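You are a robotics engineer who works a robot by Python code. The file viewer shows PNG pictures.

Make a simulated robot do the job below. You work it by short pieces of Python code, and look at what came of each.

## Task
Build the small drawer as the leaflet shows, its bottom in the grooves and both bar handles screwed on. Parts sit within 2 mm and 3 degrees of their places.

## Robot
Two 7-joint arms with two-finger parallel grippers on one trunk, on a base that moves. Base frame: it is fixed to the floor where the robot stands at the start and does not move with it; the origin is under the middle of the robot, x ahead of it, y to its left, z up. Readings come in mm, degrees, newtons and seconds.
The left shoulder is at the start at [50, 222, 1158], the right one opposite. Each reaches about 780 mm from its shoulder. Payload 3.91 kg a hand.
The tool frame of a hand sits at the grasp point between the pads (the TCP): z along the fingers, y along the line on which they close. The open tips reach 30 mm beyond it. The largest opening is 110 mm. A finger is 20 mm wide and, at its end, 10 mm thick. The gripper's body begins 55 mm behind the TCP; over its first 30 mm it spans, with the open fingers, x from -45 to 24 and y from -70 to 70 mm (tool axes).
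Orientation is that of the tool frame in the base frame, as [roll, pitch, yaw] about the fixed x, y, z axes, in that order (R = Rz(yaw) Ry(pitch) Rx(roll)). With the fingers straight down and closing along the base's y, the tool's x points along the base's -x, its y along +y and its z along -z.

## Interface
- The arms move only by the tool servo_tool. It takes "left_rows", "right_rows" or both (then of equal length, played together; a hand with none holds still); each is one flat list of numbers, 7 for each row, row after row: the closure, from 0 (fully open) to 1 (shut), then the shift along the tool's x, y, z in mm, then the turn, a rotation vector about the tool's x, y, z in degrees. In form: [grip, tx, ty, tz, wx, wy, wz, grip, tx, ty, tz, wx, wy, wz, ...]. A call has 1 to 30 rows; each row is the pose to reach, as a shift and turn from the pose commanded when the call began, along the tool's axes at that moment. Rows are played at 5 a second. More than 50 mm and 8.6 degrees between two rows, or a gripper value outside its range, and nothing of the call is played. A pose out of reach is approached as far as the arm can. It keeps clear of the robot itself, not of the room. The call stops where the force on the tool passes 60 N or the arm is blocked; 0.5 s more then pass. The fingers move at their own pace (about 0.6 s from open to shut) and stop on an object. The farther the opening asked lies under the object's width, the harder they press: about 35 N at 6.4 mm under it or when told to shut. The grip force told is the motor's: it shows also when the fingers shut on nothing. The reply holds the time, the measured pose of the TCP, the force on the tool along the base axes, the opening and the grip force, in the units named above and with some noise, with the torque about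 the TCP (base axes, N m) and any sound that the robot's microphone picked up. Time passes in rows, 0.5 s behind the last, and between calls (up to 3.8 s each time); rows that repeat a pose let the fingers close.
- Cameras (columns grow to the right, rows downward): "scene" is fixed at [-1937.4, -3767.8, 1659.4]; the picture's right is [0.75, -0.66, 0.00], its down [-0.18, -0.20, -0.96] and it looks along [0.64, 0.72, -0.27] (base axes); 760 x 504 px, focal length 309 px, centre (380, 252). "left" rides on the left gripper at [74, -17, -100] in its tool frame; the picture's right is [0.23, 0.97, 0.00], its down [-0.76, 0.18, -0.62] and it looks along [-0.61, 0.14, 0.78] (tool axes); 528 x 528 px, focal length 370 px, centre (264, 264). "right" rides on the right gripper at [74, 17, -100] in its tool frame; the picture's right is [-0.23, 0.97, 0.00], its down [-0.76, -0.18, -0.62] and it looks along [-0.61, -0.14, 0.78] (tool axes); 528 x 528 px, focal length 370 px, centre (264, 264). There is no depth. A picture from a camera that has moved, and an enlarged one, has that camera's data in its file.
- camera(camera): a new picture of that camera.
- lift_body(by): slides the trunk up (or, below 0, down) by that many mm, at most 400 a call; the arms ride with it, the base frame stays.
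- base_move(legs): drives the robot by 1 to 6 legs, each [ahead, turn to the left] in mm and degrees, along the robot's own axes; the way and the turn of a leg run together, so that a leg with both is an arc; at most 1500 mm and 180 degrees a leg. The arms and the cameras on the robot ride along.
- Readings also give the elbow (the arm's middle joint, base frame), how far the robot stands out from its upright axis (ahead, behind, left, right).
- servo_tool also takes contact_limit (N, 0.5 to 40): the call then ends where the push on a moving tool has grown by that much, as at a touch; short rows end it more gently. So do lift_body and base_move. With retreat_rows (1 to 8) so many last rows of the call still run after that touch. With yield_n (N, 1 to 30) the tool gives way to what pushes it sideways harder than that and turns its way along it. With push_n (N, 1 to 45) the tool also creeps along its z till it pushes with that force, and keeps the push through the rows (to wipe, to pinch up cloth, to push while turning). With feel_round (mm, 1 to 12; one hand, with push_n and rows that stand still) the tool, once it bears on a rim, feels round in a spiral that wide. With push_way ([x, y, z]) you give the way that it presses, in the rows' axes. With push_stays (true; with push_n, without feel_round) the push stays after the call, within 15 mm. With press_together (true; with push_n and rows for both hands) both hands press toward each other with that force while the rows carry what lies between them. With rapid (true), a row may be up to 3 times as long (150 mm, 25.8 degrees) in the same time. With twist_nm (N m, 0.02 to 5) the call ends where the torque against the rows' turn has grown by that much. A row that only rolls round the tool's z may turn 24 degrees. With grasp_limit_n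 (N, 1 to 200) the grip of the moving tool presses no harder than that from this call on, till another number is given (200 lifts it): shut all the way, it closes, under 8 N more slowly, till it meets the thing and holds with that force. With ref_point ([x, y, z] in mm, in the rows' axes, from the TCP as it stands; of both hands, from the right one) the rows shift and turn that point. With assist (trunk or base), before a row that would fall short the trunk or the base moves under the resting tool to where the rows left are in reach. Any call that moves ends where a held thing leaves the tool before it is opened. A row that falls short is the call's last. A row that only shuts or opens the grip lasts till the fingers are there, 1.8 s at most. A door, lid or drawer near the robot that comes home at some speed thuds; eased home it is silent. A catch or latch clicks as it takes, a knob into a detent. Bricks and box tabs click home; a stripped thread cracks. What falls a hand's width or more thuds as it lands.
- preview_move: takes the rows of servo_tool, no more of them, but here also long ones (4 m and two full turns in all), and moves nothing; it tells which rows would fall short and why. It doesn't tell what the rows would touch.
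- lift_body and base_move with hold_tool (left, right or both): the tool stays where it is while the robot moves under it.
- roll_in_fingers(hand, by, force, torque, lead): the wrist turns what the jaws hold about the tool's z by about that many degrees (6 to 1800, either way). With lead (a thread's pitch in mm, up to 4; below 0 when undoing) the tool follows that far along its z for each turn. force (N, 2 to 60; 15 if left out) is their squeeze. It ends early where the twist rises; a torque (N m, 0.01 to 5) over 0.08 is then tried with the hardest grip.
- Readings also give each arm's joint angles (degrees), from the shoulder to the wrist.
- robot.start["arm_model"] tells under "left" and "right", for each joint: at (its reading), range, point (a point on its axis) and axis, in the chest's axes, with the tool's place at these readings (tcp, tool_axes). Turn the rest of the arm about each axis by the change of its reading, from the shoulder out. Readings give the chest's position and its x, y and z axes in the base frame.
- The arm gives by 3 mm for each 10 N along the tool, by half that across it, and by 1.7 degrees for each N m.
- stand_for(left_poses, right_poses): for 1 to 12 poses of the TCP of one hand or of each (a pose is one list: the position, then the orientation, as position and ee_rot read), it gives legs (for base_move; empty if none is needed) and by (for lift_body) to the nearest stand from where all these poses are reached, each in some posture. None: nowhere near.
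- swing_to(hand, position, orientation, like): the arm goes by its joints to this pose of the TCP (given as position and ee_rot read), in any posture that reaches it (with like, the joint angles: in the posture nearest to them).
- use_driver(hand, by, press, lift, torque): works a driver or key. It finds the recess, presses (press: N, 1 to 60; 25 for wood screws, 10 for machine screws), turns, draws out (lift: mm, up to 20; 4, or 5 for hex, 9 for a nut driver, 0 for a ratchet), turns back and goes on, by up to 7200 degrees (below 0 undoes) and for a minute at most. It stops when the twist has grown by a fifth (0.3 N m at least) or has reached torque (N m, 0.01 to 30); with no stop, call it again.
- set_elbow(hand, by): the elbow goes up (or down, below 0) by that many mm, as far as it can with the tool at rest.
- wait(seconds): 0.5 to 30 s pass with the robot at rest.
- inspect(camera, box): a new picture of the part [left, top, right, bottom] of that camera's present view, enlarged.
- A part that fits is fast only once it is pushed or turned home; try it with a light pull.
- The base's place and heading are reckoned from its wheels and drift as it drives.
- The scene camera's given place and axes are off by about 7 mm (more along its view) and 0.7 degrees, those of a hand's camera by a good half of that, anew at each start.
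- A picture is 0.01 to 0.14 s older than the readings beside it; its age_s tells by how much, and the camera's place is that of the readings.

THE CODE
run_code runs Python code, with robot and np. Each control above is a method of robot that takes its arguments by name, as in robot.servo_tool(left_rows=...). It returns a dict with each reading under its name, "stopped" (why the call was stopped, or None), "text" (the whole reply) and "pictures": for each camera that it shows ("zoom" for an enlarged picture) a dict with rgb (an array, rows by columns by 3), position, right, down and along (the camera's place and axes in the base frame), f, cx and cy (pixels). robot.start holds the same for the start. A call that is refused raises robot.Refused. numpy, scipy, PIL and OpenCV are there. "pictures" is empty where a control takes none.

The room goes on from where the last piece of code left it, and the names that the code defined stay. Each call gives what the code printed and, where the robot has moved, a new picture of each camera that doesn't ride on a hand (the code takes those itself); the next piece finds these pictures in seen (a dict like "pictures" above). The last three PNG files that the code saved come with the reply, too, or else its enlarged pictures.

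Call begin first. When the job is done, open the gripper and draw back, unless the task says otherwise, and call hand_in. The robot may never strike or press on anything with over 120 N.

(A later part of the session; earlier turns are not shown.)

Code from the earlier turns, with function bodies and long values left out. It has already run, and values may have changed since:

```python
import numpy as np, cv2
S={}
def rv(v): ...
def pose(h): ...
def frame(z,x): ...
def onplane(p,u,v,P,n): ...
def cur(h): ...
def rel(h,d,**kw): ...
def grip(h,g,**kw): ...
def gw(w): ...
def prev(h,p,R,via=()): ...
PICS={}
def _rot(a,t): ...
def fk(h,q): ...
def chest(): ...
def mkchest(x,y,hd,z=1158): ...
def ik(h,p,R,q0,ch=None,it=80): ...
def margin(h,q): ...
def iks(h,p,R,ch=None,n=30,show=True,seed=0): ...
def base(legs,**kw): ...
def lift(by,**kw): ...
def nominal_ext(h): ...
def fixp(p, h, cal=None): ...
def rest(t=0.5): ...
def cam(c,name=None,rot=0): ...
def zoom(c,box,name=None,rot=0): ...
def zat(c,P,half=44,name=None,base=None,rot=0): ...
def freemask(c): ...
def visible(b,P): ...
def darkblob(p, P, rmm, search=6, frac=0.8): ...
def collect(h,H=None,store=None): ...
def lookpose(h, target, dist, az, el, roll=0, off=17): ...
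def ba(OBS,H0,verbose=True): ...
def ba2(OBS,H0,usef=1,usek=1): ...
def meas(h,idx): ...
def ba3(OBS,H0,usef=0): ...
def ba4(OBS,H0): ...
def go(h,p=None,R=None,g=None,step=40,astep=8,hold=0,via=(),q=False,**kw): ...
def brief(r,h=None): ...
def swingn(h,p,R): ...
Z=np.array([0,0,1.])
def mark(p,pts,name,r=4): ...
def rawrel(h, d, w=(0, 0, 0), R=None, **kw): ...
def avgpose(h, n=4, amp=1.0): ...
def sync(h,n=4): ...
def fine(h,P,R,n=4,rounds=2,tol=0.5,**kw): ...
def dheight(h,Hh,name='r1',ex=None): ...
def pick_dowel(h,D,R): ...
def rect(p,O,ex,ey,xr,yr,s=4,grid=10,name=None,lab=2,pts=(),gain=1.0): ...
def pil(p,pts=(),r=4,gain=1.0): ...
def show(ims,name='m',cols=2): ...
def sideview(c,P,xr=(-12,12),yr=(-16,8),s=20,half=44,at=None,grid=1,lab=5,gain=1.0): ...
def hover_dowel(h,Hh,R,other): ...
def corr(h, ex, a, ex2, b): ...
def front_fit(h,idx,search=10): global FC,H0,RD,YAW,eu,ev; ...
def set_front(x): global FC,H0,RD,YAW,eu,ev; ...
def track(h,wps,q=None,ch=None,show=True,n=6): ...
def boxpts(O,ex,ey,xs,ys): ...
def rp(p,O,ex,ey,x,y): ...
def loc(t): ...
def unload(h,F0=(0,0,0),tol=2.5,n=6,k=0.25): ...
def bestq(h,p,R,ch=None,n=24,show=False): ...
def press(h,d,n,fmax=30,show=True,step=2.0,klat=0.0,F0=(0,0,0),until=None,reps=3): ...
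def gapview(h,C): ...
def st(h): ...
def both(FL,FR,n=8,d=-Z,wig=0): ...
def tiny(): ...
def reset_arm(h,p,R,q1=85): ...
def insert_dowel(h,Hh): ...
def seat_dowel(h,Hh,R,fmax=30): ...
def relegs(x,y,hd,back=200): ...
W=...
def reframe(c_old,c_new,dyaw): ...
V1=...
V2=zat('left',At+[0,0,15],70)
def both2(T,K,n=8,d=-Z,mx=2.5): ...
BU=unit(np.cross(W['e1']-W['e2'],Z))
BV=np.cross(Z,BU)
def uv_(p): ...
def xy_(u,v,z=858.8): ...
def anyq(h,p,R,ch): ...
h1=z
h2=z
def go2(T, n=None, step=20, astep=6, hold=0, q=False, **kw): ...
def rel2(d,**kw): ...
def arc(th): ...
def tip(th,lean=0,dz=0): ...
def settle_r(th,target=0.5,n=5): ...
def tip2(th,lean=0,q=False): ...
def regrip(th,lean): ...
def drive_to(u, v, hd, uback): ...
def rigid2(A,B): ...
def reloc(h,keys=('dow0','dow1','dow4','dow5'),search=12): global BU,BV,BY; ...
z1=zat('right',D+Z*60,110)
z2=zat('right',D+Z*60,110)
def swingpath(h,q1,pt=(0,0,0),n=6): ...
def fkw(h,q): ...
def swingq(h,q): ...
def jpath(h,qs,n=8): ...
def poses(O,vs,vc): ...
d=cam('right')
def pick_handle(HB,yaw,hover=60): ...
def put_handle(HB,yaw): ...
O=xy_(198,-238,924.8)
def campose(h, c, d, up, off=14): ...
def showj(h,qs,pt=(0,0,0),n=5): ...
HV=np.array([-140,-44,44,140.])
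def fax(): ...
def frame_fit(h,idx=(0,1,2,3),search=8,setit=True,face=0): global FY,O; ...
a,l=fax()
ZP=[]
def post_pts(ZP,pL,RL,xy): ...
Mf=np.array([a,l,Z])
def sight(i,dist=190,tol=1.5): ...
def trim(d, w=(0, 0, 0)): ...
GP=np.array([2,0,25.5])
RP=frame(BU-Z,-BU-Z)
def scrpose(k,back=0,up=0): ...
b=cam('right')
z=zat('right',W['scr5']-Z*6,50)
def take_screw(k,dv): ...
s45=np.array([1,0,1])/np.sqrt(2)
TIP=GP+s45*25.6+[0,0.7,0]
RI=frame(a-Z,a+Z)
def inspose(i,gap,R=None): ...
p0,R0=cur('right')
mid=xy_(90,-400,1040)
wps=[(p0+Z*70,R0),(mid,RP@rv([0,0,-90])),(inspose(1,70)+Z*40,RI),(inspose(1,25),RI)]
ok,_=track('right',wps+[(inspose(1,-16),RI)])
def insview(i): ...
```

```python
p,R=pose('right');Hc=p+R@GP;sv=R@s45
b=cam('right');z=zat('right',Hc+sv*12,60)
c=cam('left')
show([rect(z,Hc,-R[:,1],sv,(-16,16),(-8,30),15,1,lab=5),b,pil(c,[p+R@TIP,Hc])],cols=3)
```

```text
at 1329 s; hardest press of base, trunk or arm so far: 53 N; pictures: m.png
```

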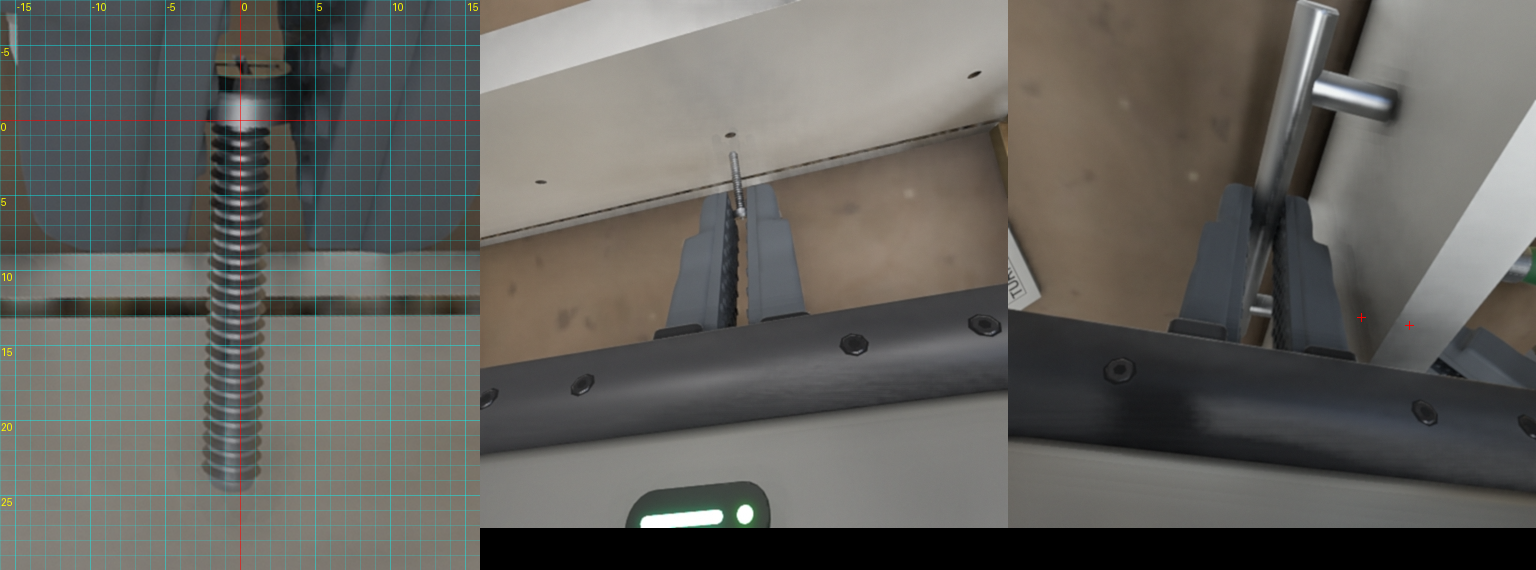

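```python
for nm,pp in [('now',b),('left',c),('z',z),('V1',V1),('V2',V2),('h1',h1),('h2',h2),('d',d),('ZP',ZP[0]),('trr',PICS['trr']),('z1',z1),('z2',z2)]:
    h=pp['h'];p_,R_=pp['tcp'][h];o,Rc=pp['raw'];print(nm,h,R_.T@(o-p_),(R_.T@Rc).T.round(3).ravel())
tiny()
```

```text
now right [  72.95   16.94 -100.95] [-0.23  0.97 -0.   -0.76 -0.18 -0.62 -0.61 -0.14  0.78]
left left [ 71.28 -15.83 -98.77] [ 0.23  0.97  0.   -0.76  0.18 -0.62 -0.61  0.14  0.78]
z right [  72.95   16.94 -100.95] [-0.23  0.97 -0.   -0.76 -0.18 -0.62 -0.61 -0.14  0.78]
V1 left [  72.77  -18.19 -102.03] [ 0.23  0.97 -0.   -0.76  0.18 -0.62 -0.61  0.14  0.78]
V2 left [  71.8   -18.4  -100.07] [ 0.23  0.97 -0.   -0.76  0.17 -0.62 -0.61  0.14  0.78]
h1 left [  72.95  -20.21 -100.62] [ 0.23  0.97  0.   -0.76  0.18 -0.62 -0.61  0.14  0.78]
h2 left [  74.13  -16.78 -100.45] [ 0.23  0.97  0.   -0.76  0.18 -0.62 -0.61  0.14  0.78]
d right [ 73.22  17.52 -99.63] [-0.23  0.97 -0.   -0.76 -0.18 -0.62 -0.61 -0.14  0.78]
ZP right [  74.55   15.8  -101.24] [-0.23  0.97 -0.   -0.76 -0.18 -0.62 -0.61 -0.14  0.78]
trr right [ 72.37  17.86 -99.06] [-0.23  0.97 -0.   -0.76 -0.18 -0.62 -0.61 -0.14  0.78]
z1 right [  72.54   16.46 -101.5 ] [-0.23  0.97  0.   -0.76 -0.18 -0.62 -0.6  -0.14  0.78]
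z2 right [  73.07   17.5  -101.39] [-0.23  0.97  0.   -0.76 -0.18 -0.62 -0.6  -0.14  0.78]
at 1329 s; hardest press of base, trunk or arm so far: 53 N; pictures: n.png
```

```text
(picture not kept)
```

```python
lib=r'''
MOUNT={'left':np.array([73.4,-17.3,-100.4]),'right':np.array([73.4,17.1,-100.4])}
def toolpose(p):
    # pose of the tool that goes with this picture's stated camera place
    h=p['h'];R=p['tcp'][h][1];return p['raw'][0]-R@MOUNT[h],R
'''
open('lib13.py','w').write(lib); exec(lib)
def screw_tip(z):
    p,R=toolpose(z);Hc=p+R@GP;sv=R@s45
    return rect(z,Hc,-R[:,1],sv,(-8,8),(-6,30),15,1,lab=5)
x=frame_fit('right',setit=False);print(np.array(x[:3])-O)
p,R=toolpose(z);Of=x[:3]
TIP=GP+s45*24.7+[0,0.6,0]
print('tip rel hole',Mf@(p+R@TIP-(Of+rv([0,0,x[3]])[:,1]*HV[1])))
show([screw_tip(z)])
```

```text
frame 3 holes [ 589.95 -258.13  925.02   -6.12] sd [0.03 0.02 0.03 0.01] uv [ 198.8  -241.47] res 0.2
[-0.29  0.17 -0.48]
tip rel hole [-8.37  0.4   0.76]
at 1329 s; hardest press of base, trunk or arm so far: 53 N; pictures: scene, m.png
```

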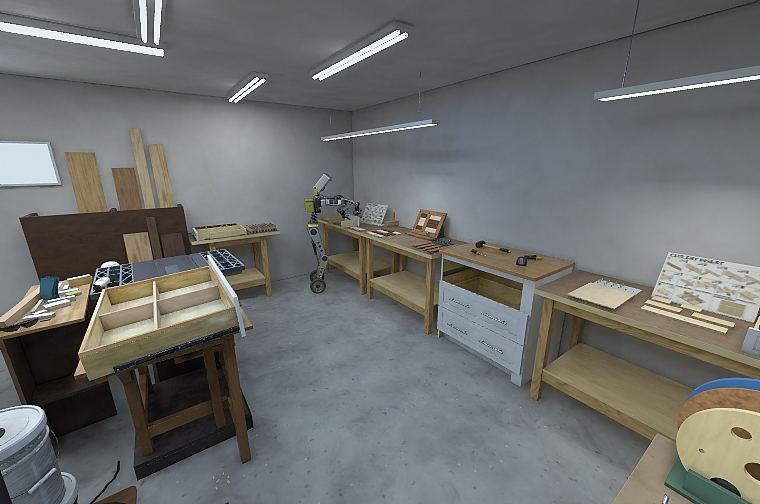

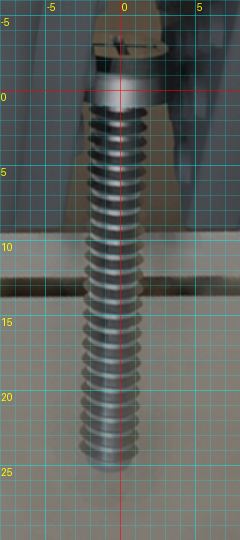

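```python
rel('right',-0.4*l-0.75*Z+a*6.0,step=3,hold=1)
rest();ims=insview(1);show(ims,cols=3)
p,R=pose('right');print(Mf@(p+R@TIP-(O+l*HV[1])))
```

```text
R [540.5, -295.4, 941.2] [179.8, -45.3, -6.4] F [-0.2, -1.0, 0.0] T [0.02, 0.02, 0.06] w 6.7 g 34.4
[-1.1   1.02 -0.68]
at 1331 s; hardest press of base, trunk or arm so far: 53 N; pictures: scene, m.png
```

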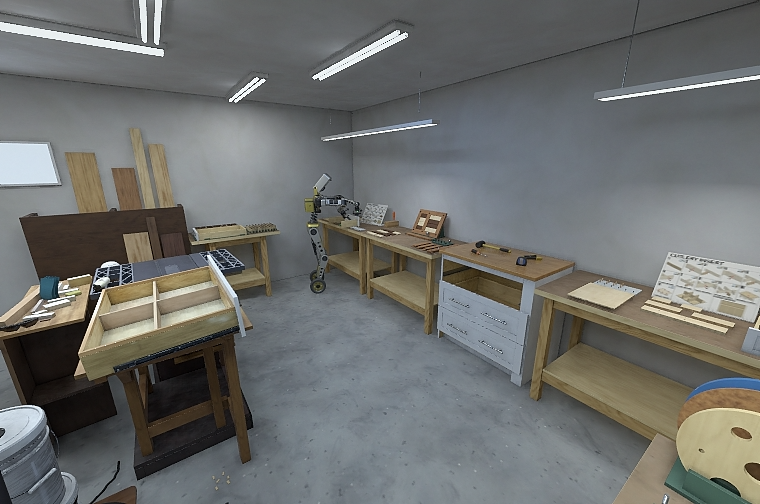

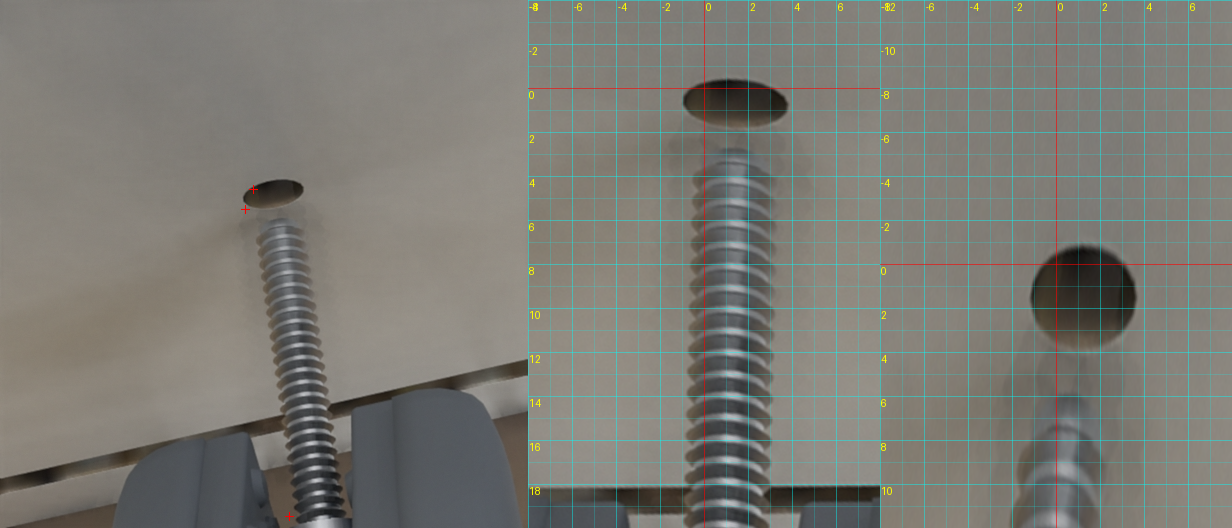

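```python
r=rest(0.6);F0=np.array(r['right_force']);print(F0,r['left_force'])
log=press('right',a,6,fmax=2.5,step=1.0,F0=F0)
rest();ims=insview(1);show(ims,cols=3);print(S['left_force'])
p,R=pose('right');print(Mf@(p+R@TIP-(O+l*HV[1])))
```

```text
[ 0.6 -0.2 -0.1] [0.3, 0.1, -0.8]
   0 [ 540.  -297.2  941.4] adv -0.2 F [ 0.   0.6 -0.3] T [-0.01, -0.01, 0.01] w 6.7 
   1 [ 542.1 -297.5  942.4] adv 1.9 F [-0.3  0.3  0.9] T [0.02, 0.02, 0.03] w 6.7 
   2 [ 541.9 -296.6  942. ] adv 1.6 F [-2.4 -0.2  0.1] T [-0.05, 0.01, 0.01] w 6.7 
   3 [ 542.  -296.5  942.1] adv 1.7 F [-4.1 -0.4  0.4] T [-0.01, 0.04, -0.02] w 6.7 
[-1.0, 0.6, -1.1]
[ 0.7  -0.15  0.24]
at 1334 s; hardest press of base, trunk or arm so far: 53 N; pictures: scene, m.png
```

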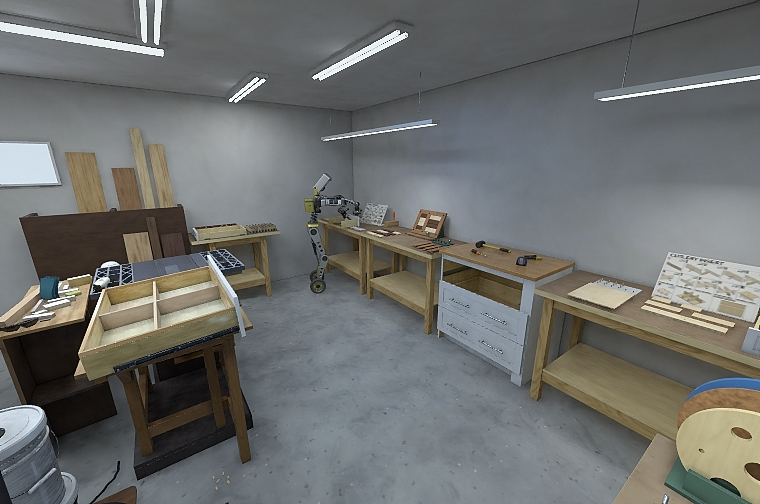

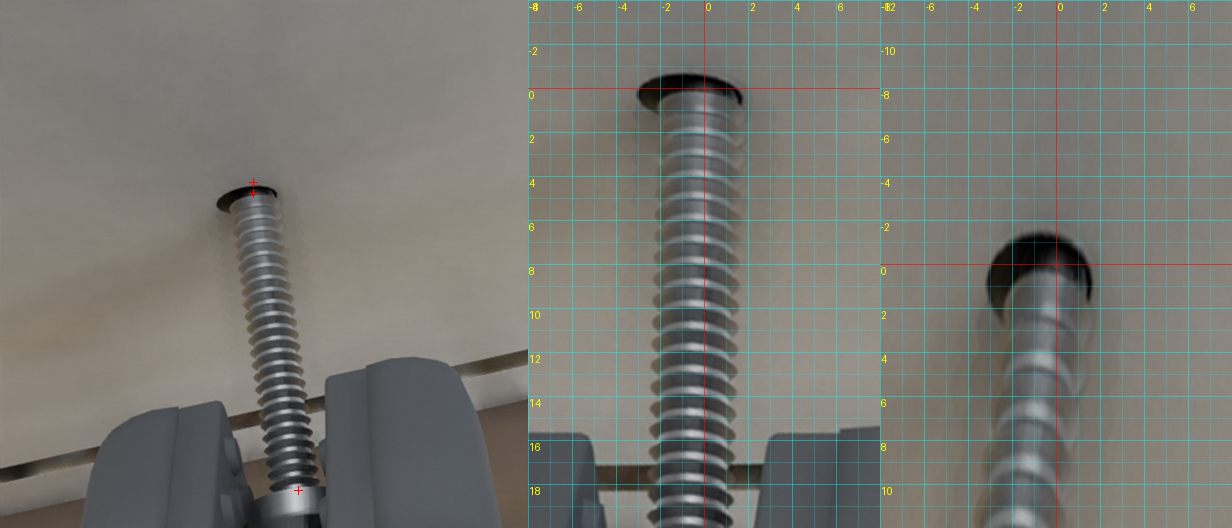

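```python
rel('right',-a*2.2,q=True,hold=1);rel('right',Z*1.1+l*0.3,q=True,hold=2)
log=press('right',a,6,fmax=2.5,step=1.0,F0=F0)
rest();ims=insview(1);show(ims,cols=3);print(S['left_force'])
p,R=pose('right');print(Mf@(p+R@TIP-(O+l*HV[1])))
```

```text
0 [ 543.5 -296.   941.8] adv 2.7 F [-1.1 -0.3  0.5] T [-0.03, -0.03, 0.0] w 6.7 
   1 [ 544.4 -296.   942.6] adv 3.6 F [-0.6  0.4 -0.2] T [0.01, -0.01, 0.0] w 6.7 
   2 [ 544.2 -296.9  941.8] adv 3.5 F [-0.2  0.7  0.6] T [0.01, 0.01, 0.0] w 6.7 
   3 [ 545.  -296.3  942.4] adv 4.3 F [-0.3  0.7 -0.4] T [0.0, -0.01, 0.04] w 6.7 
   4 [ 545.1 -296.3  942.4] adv 4.4 F [-1.4  1.  -0.4] T [0.01, -0.02, 0.03] w 6.7 
   5 [ 546.4 -297.4  942.6] adv 5.8 F [-0.6  0.8 -0.1] T [0.0, -0.05, -0.03] w 6.7 
[0.4, -0.1, -1.0]
[ 4.98 -0.3   0.62]
at 1340 s; hardest press of base, trunk or arm so far: 53 N; pictures: scene, m.png
```

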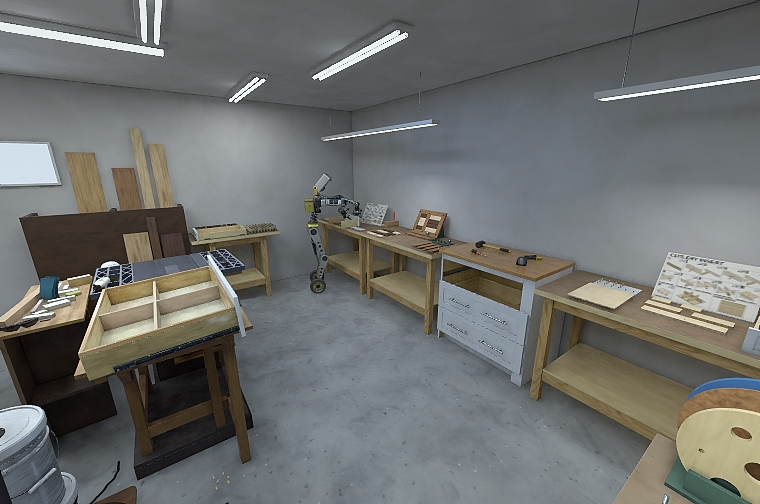

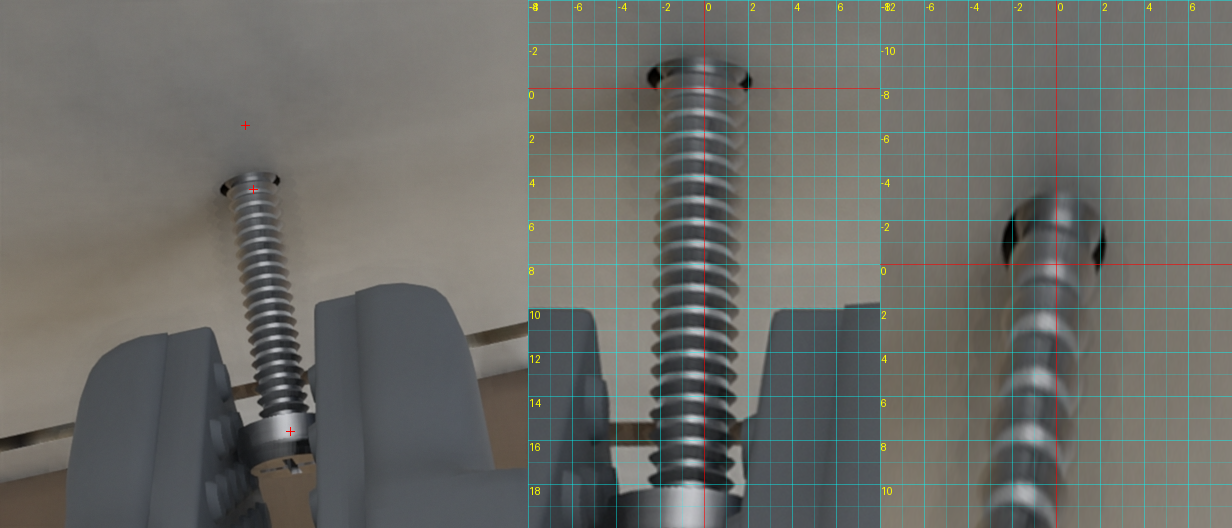

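```python
log=press('right',a,6,fmax=2.5,step=1.5,F0=F0,klat=0.15)
rest();ims=insview(1);show(ims,cols=3);print(S['left_force'])
p,R=pose('right');print(Mf@(p+R@TIP-(O+l*HV[1])))
```

```text
0 [ 548.2 -297.9  942. ] adv 2.0 F [0.  0.6 0.5] T [0.01, 0.0, 0.0] w 6.7 
   1 [ 549.9 -298.   942.6] adv 3.7 F [-1.9 -0.7  0.4] T [-0.02, 0.0, 0.0] w 6.7 
   2 [ 550.7 -299.1  941.9] adv 4.6 F [-0.7  0.8 -0.1] T [0.03, 0.0, 0.03] w 6.7 
   3 [ 552.9 -297.5  942.7] adv 6.6 F [-1.2  0.1  0.4] T [0.01, -0.02, 0.02] w 6.7 
   4 [ 554.2 -298.4  941.7] adv 8.0 F [-0.3  0.4  0.9] T [0.03, -0.02, 0.04] w 6.7 
   5 [ 556.2 -299.5  942.3] adv 10.1 F [-1.2 -0.1 -0.5] T [0.01, 0.01, 0.01] w 6.7 
[0.7, -0.6, -1.1]
[15.19 -1.55  0.42]
at 1345 s; hardest press of base, trunk or arm so far: 53 N; pictures: scene, m.png
```

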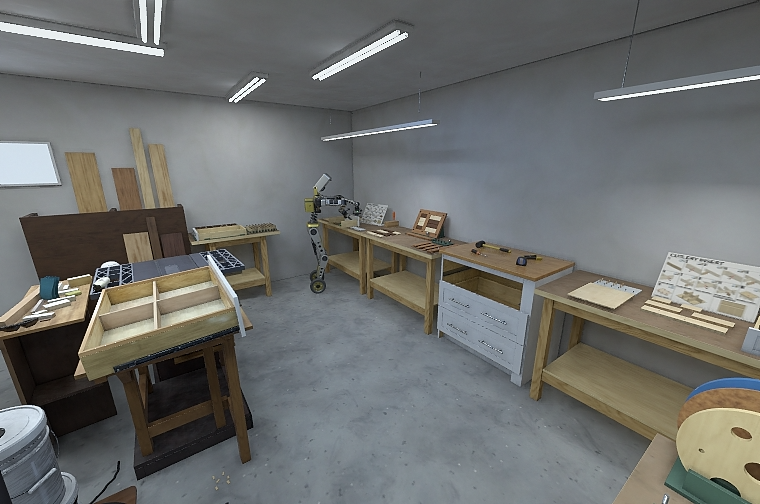

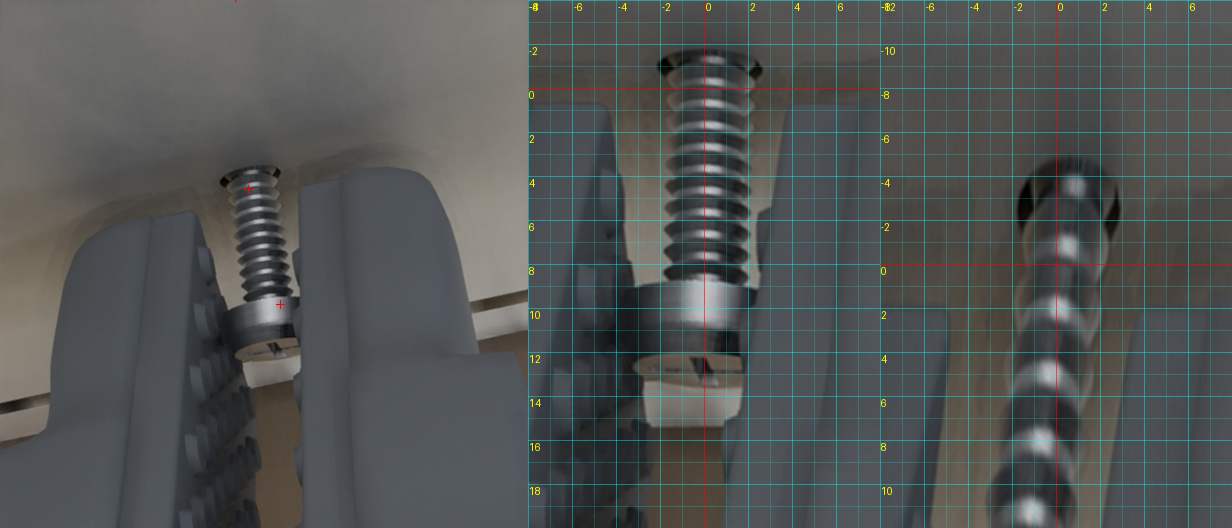

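```python
grip('right',gw(16),q=True);rel('right',-a*26,q=True,step=8,hold=1)
rest();ims=insview(1);show(ims,cols=3);print(S['left_force'])
```

```text
[0.0, -0.5, -1.5]
at 1348 s; hardest press of base, trunk or arm so far: 53 N; pictures: scene, m.png
```

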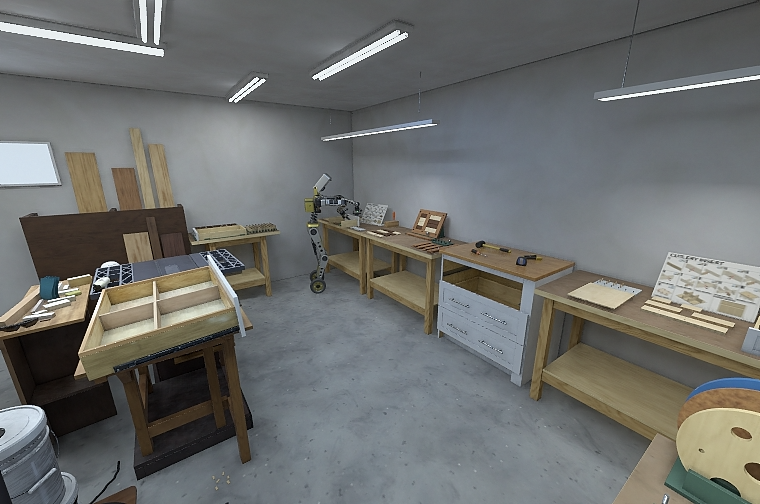

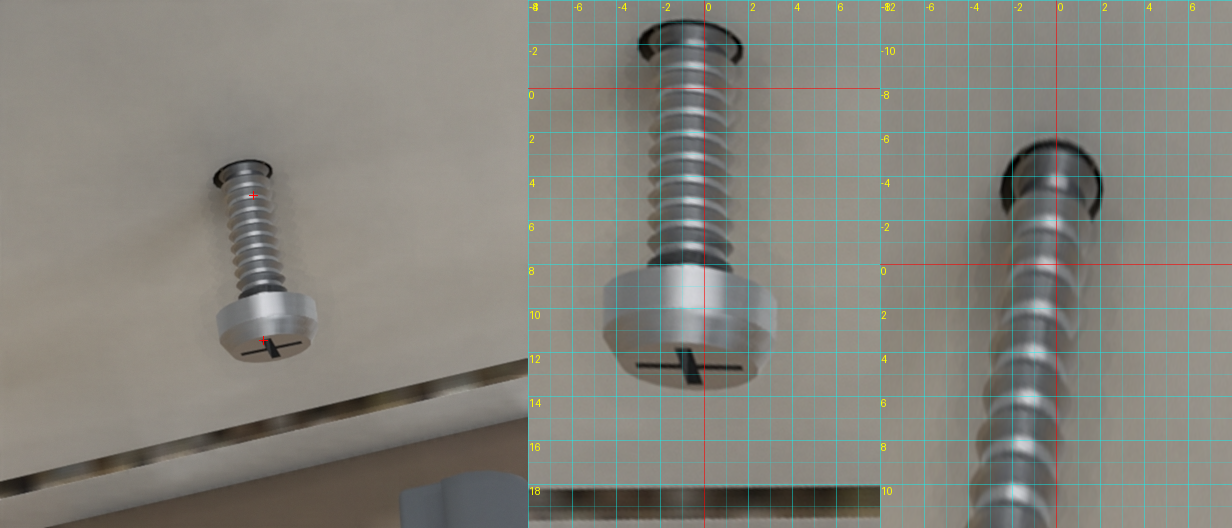

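```python
grip('right',1.0,q=True);rel('right',-Z*1.3+a*8,q=True,step=4,hold=1)
r=rest(0.6);F0=np.array(r['right_force'])
log=press('right',a,10,fmax=2.5,step=1.3,F0=F0)
print(S['left_force'])
rel('right',-a*18,q=True,step=6,hold=1)
rest();ims=insview(1);show(ims,cols=3);print(S['left_force'])
```

```text
0 [ 539.4 -296.5  941.4] adv 1.2 F [-1.   0.1  0.1] T [-0.02, -0.01, 0.01] w 0.0 
   1 [ 540.6 -295.   941. ] adv 2.3 F [-1.2 -0.2 -0.2] T [0.01, -0.02, 0.0] w 0.0 
   2 [ 541.9 -295.8  940.6] adv 3.7 F [-1.   0.2  0. ] T [0.03, 0.0, 0.0] w 0.0 
   3 [ 544.3 -296.7  941.5] adv 6.1 F [-0.5  0.5 -0.3] T [0.0, 0.03, 0.0] w 0.0 
   4 [ 544.4 -296.4  942.3] adv 6.2 F [-0.8  0.   0.8] T [0.0, -0.05, 0.0] w 0.0 
   5 [ 547.5 -296.8  940.4] adv 9.3 F [-1.4  0.4  1.3] T [-0.01, -0.04, 0.05] w 0.0 
   6 [ 547.6 -297.2  941.6] adv 9.5 F [ 0.4 -0.9  0.5] T [0.01, 0.01, 0.03] w 0.0 
   7 [ 549.8 -297.2  941.5] adv 11.7 F [-1.   0.4  0.1] T [0.01, -0.03, 0.03] w 0.0 
   8 [ 549.1 -298.1  941.9] adv 11.1 F [-0.8  1.1 -0.2] T [0.0, 0.02, -0.04] w 0.0 
   9 [ 550.9 -297.8  941.5] adv 12.8 F [-1.4  0.   0.3] T [-0.03, 0.0, 0.01] w 0.0 
[-0.3, -0.4, -1.6]
[-0.7, -0.6, -0.9]
at 1358 s; hardest press of base, trunk or arm so far: 53 N; pictures: scene, m.png
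```

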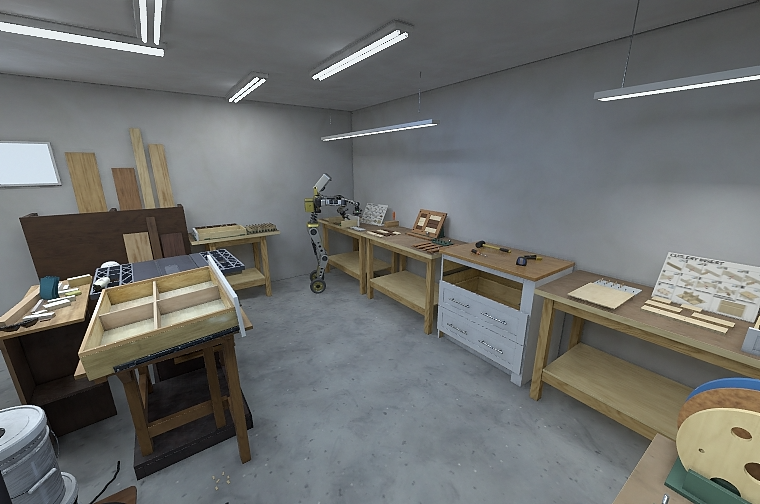

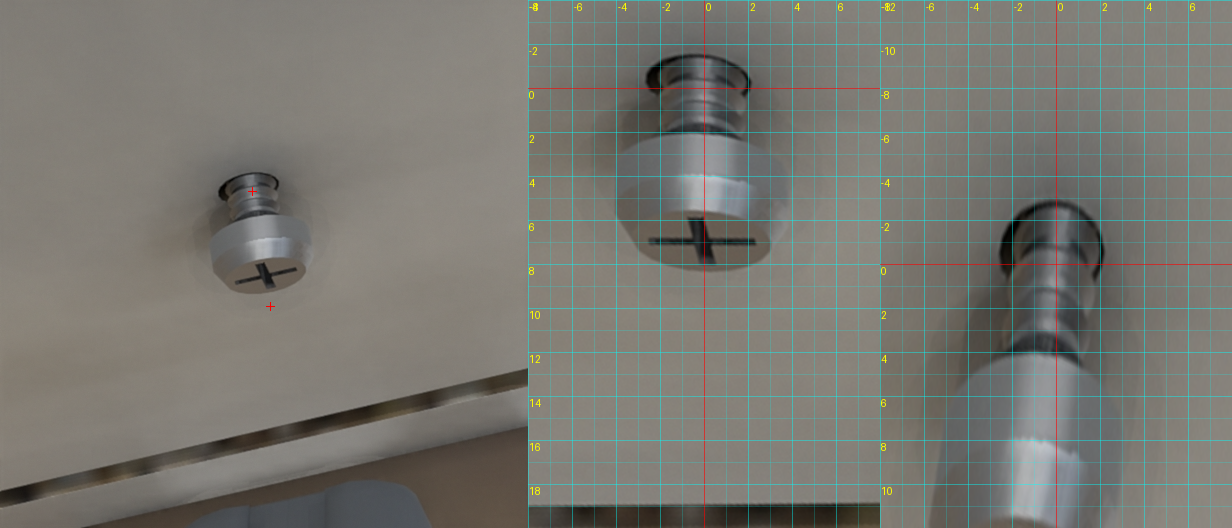

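```python
rel('right',a*16,q=True,step=4,hold=1)
log=press('right',a,6,fmax=2.5,step=1.0,F0=F0)
print(S['left_force'])
rel('right',-a*18,q=True,step=6,hold=1)
rest();ims=insview(1);show(ims,cols=3);print(S['left_force'])
```

```text
0 [ 549.4 -298.4  940.8] adv 0.3 F [-0.6  1.2  1.4] T [-0.01, -0.03, 0.0] w 0.0 
   1 [ 549.4 -298.5  940.9] adv 0.3 F [-1.4 -0.2  0.4] T [0.05, -0.01, -0.01] w 0.0 
   2 [ 550.9 -298.8  941.1] adv 1.8 F [-1.8  0.8  0.2] T [0.01, -0.01, 0.02] w 0.0 
   3 [ 552.4 -299.7  941.6] adv 3.4 F [-3.1 -0.1  0.8] T [-0.02, 0.05, 0.02] w 0.0 
[3.4, 0.3, -0.9]
[0.7, -0.5, -2.0]
at 1364 s; hardest press of base, trunk or arm so far: 53 N; pictures: scene, m.png
```

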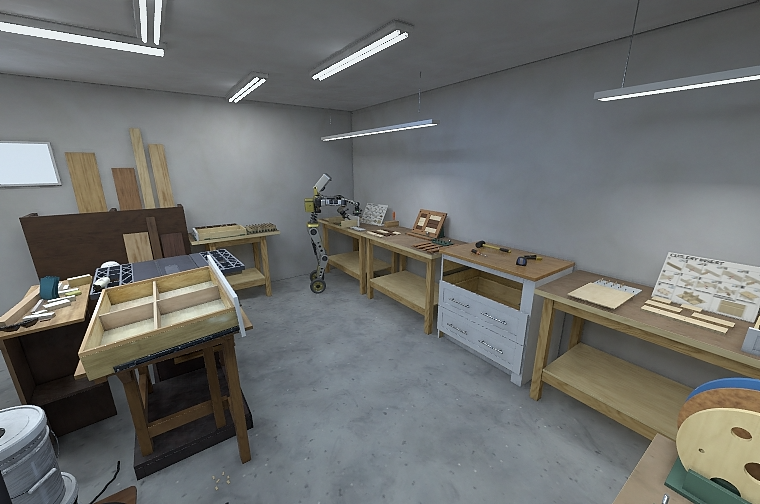

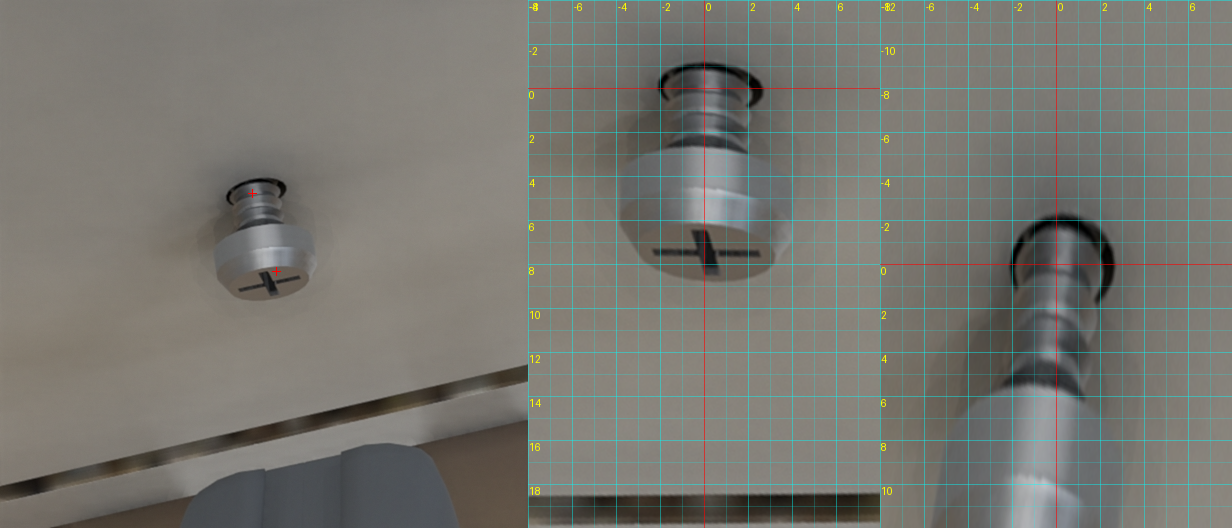

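```python
Rm=RP@rv([0,0,-90])
wps=[(inspose(1,70)+40*Z,RI),(xy_(90,-400,1040),Rm),(scrpose('scr4',20,70),RP)]
ok,q=track('right',wps);print(ok)
go('right',*wps[-1],via=wps[:-1],g=gw(22),q=True)
fine('right',scrpose('scr4',30),RP,n=3)
rest();p,R=pose('right');Hc=W['scr4'];b=cam('right');z=zat('right',Hc,60,base=b)
pt,Rt=toolpose(z);print('tool at',pt-p, 'line v offset', BV@(pt+Rt@GP-Hc))
show([pil(b,[Hc]),rect(z,Hc,-BV,-BU,(-14,14),(-14,14),18,1,lab=2)])
```

```text
[ 472. -288.  982.] m27 [  92.    6. -112.  116.   35.  -76.  -75.] [ 290. -538. 1221.]
    [ 468. -407. 1040.] m19 [ 77.  35. -86. 125.  37. -77. -19.] [ 182. -640. 1160.]
    [ 401. -552.  989.] m15 [ 49.  65. -64. 128.  39. -56.  46.] [  11. -674. 1128.]
True
fine right last err [0.08 1.02 0.14] 0.25 deg
tool at [-0.04  0.17 -0.93] line v offset 0.697869359397228
at 1380 s; hardest press of base, trunk or arm so far: 53 N; pictures: scene, m.png
```

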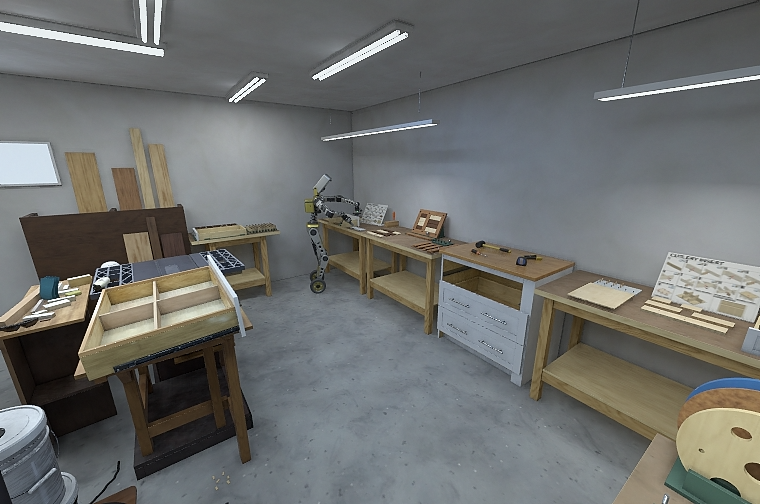

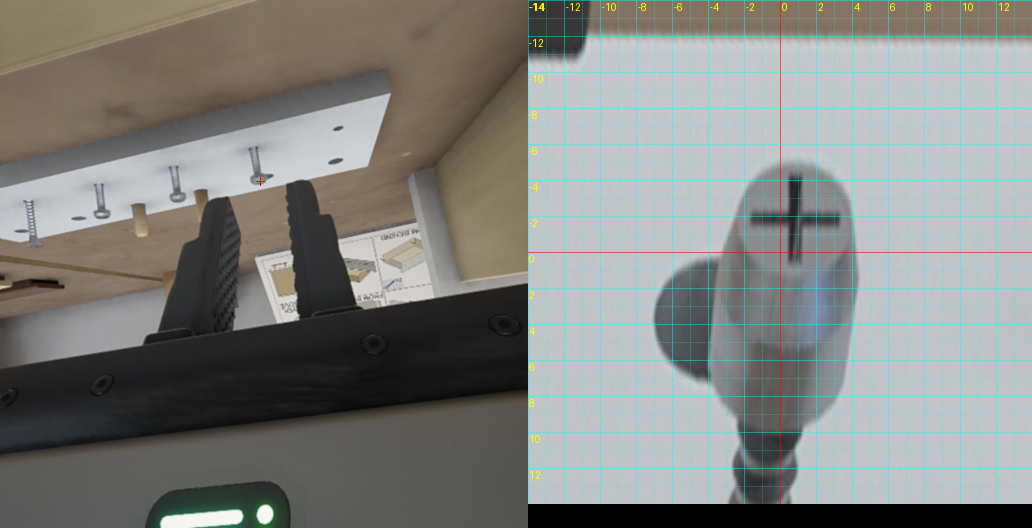

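```python
ims=take_screw('scr4',-1.3)
z=zat('right',pose('right')[0]+pose('right')[1]@GP-Z*12,60)
show(ims+[screw_tip(z)],cols=3)
```

```text
R [415.1, -553.4, 904.4] [-179.6, 44.7, 175.1] F [0.6, 0.1, -0.1] T [0.0, 0.0, 0.02] w 22.1 g 0.0
R [415.0, -553.1, 904.6] [-179.6, 44.7, 175.1] F [0.6, 0.0, -0.1] T [0.05, 0.0, -0.01] w 6.5 g 34.7
R [414.9, -553.8, 920.4] [-179.6, 44.7, 175.1] F [0.1, -0.3, 0.1] T [-0.01, 0.02, 0.03] w 6.5 g 34.4
R [415.3, -553.7, 945.8] [-179.6, 44.7, 175.1] F [-0.5, 1.0, 0.0] T [-0.02, 0.02, 0.01] w 6.5 g 34.7
at 1386 s; hardest press of base, trunk or arm so far: 53 N; pictures: scene, m.png
```

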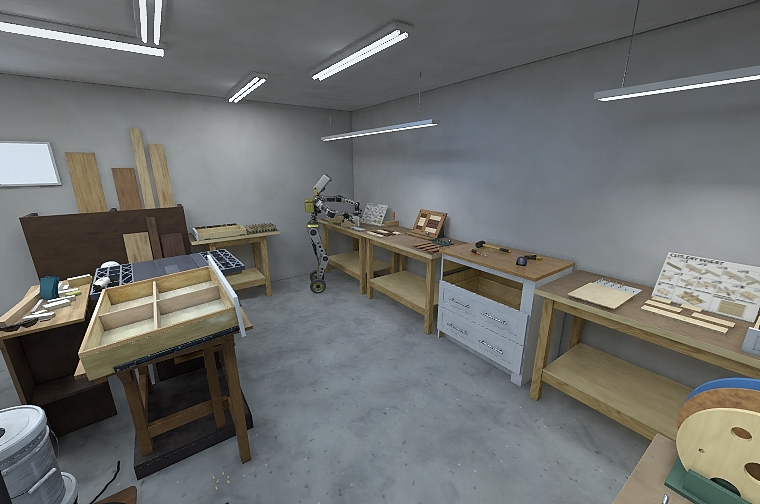

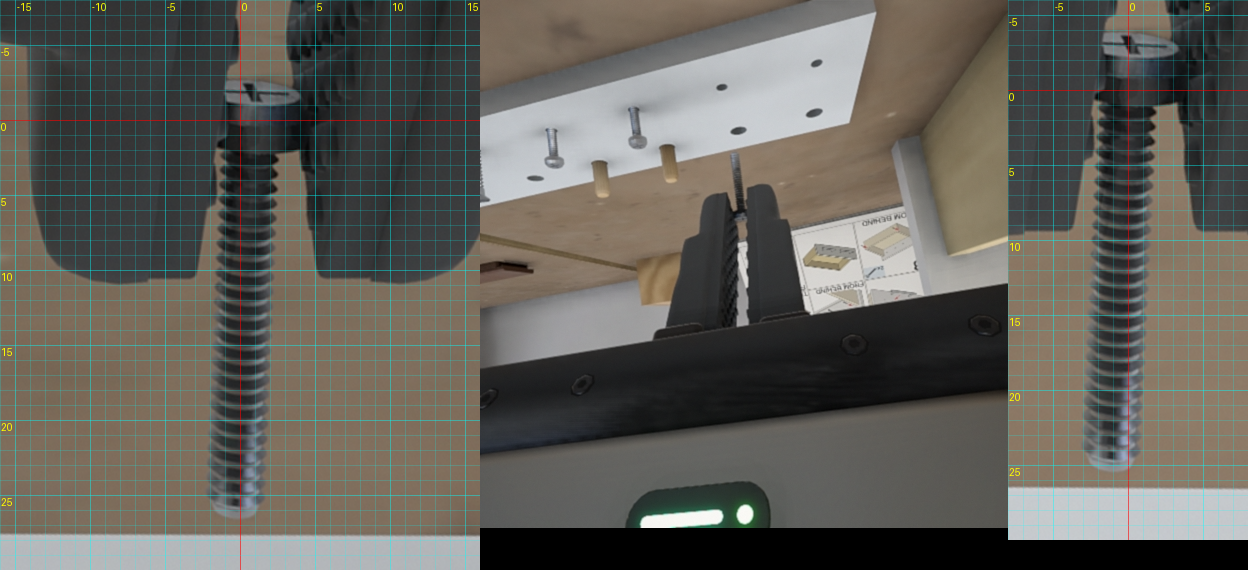

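```python
TIP=GP+s45*25.0+np.array([0,1.1,0])
R0_=rv(-18*a)@RI
wps=[(scrpose('scr4',20,70),RP),(xy_(90,-400,1040),Rm),(inspose(0,70,R0_)+50*Z,R0_),(inspose(0,30,R0_)+15*Z,R0_),(inspose(0,-15,R0_),R0_)]
ok,q=track('right',wps);print(ok)
if ok:
    go('right',*wps[2],via=wps[:2],q=True)
    go('right',*wps[3],step=10,contact_limit=5)
    rest();show([cam('right'),cam('left')])
```

```text
[ 401. -553.  989.] m16 [ 52.  65. -66. 128.  41. -56.  46.] [  12. -676. 1128.]
    [ 468. -407. 1040.] m15 [ 78.  35. -85. 125.  39. -77. -19.] [ 183. -641. 1158.]
    [ 461. -378.  991.] m19 [  98.   14. -116.  121.   37.  -82.  -88.] [ 263. -574. 1242.]
    [ 501. -383.  956.] m28 [  94.   11. -119.  110.   34.  -76.  -90.] [ 274. -562. 1219.]
    [ 546. -388.  941.] m28 [  92.    8. -119.   98.   35.  -69.  -95.] [ 284. -547. 1207.]
True
R [501.6, -383.2, 955.5] [155.6, -41.8, 10.3] F [0.2, -0.3, 0.1] T [0.01, -0.04, 0.01] w 6.5 g 35.8
at 1395 s; hardest press of base, trunk or arm so far: 53 N; pictures: scene, m.png
```

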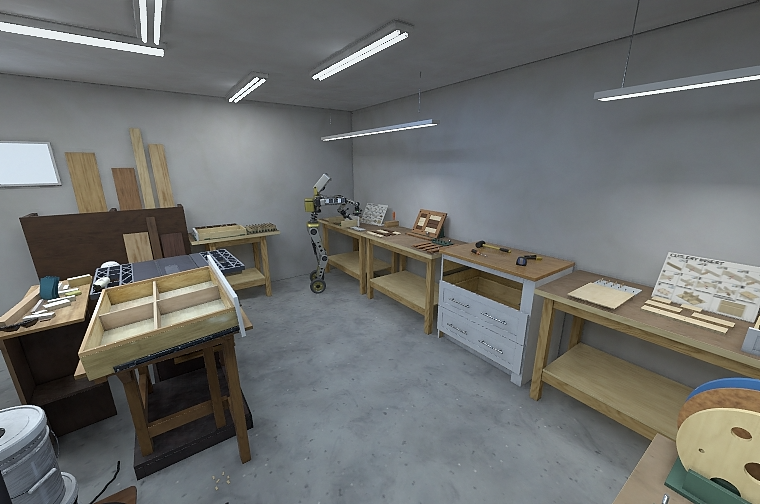

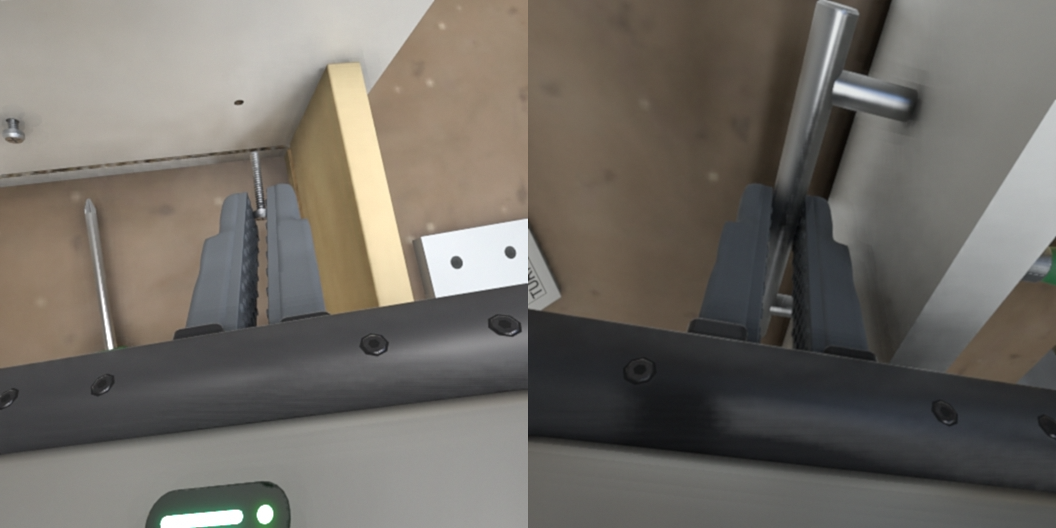

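```python
def insview(i):
    H=O+l*HV[i];z=zat('right',H-a*6,50);p,R=toolpose(z);ey=R[:,1];ez=np.cross(ey,a)
    if ez[2]<0: ez=-ez
    d=darkblob(z,H,2.3,search=4)
    if d:
        Hc=onplane(z,d[0],d[1],H,a);print('hole seen at',Mf@(Hc-H),'model tip - seen hole (a, picture right, up):',np.array([a,ey,ez])@(p+R@TIP-Hc))
    return [pil(z,[H,p+R@TIP,p+R@GP]),rect(z,H,ey,-a,(-8,8),(-4,20),22,1,lab=2),rect(z,H,ey,-ez,(-8,8),(-12,12),22,1,lab=2)]
go('right',inspose(0,12,R0_),R0_,step=6,contact_limit=4)
fine('right',inspose(0,4,R0_)+0.5*Z,R0_,n=3)
rest();show(insview(0),cols=3);print(S['right_force'],S['left_force'])
```

```text
R [520.1, -385.8, 940.6] [155.5, -41.9, 10.3] F [0.0, 0.1, -0.9] T [0.0, 0.0, -0.02] w 6.5 g 34.7
fine right last err [-1.17 -0.03 -0.86] 0.40 deg
hole seen at [-0.    0.59  1.  ] model tip - seen hole (a, picture right, up): [-3.98 -0.04 -2.  ]
[0.8, 0.0, 0.5] [0.2, 0.4, -0.6]
at 1406 s; hardest press of base, trunk or arm so far: 53 N; pictures: scene, m.png
```

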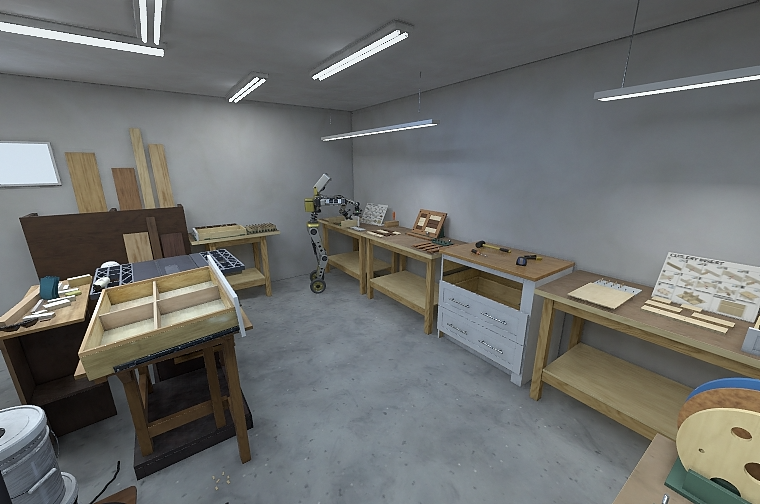

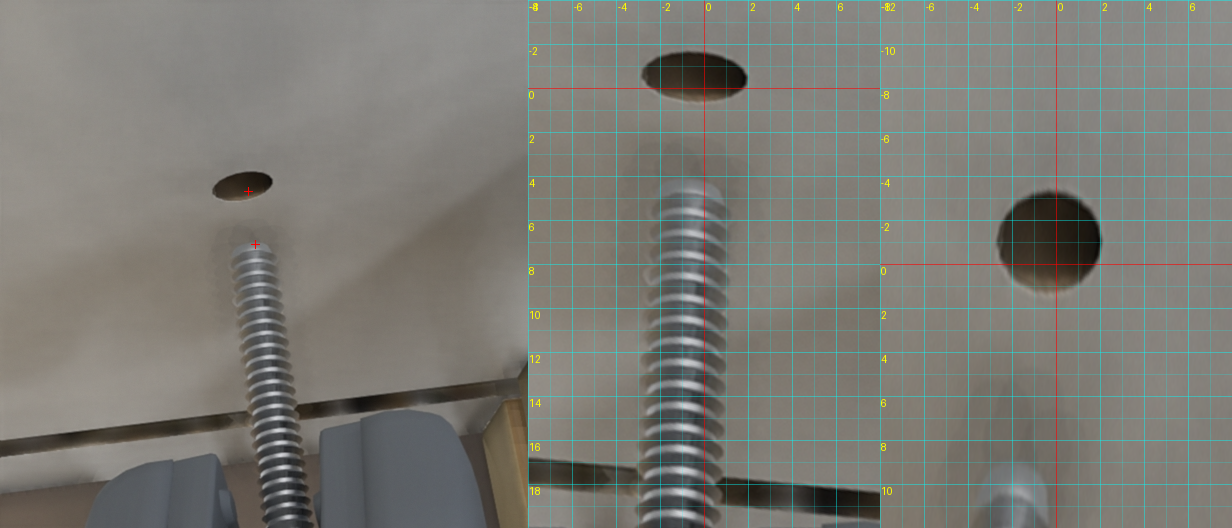

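```python
r=rest(0.8);F0=np.array(r['right_mean force'])
rel('right',Z*0.5,q=True)
log=press('right',a,8,fmax=2.2,step=1.0,F0=F0)
rest();show(insview(0),cols=3);print(S['right_force'],S['left_force'])
```

```text
0 [ 528.7 -387.1  940.5] adv 1.1 F [ 0.08 -0.33 -0.57] T [0.01, 0.0, 0.01] w 6.5 
   1 [ 530.1 -385.6  941.6] adv 2.4 F [ 0.28  0.57 -0.27] T [0.01, 0.0, 0.03] w 6.5 
   2 [ 531.7 -385.   941.2] adv 3.9 F [-0.02  0.47 -0.27] T [-0.04, 0.01, -0.01] w 6.5 
   3 [ 532.2 -386.   941.7] adv 4.5 F [-0.32  0.17 -0.47] T [-0.01, 0.02, 0.0] w 6.5 
   4 [ 532.7 -385.3  942.1] adv 4.9 F [-0.42  0.27  0.23] T [0.01, -0.03, -0.01] w 6.5 
   5 [ 532.2 -386.3  941. ] adv 4.5 F [-0.02 -0.43 -0.07] T [0.0, 0.01, 0.02] w 6.5 
   6 [ 533.9 -386.7  941.7] adv 6.3 F [-0.02 -0.43  0.03] T [-0.01, 0.0, 0.03] w 6.5 
   7 [ 535.8 -386.8  942.4] adv 8.2 F [-0.82  0.07 -0.07] T [-0.02, -0.01, 0.0] w 6.5 
hole seen at [0.   0.95 2.14] model tip - seen hole (a, picture right, up): [ 4.83  0.67 -2.49]
[0.2, -0.8, -0.6] [-0.6, -0.1, -1.3]
at 1414 s; hardest press of base, trunk or arm so far: 53 N; pictures: scene, m.png
```

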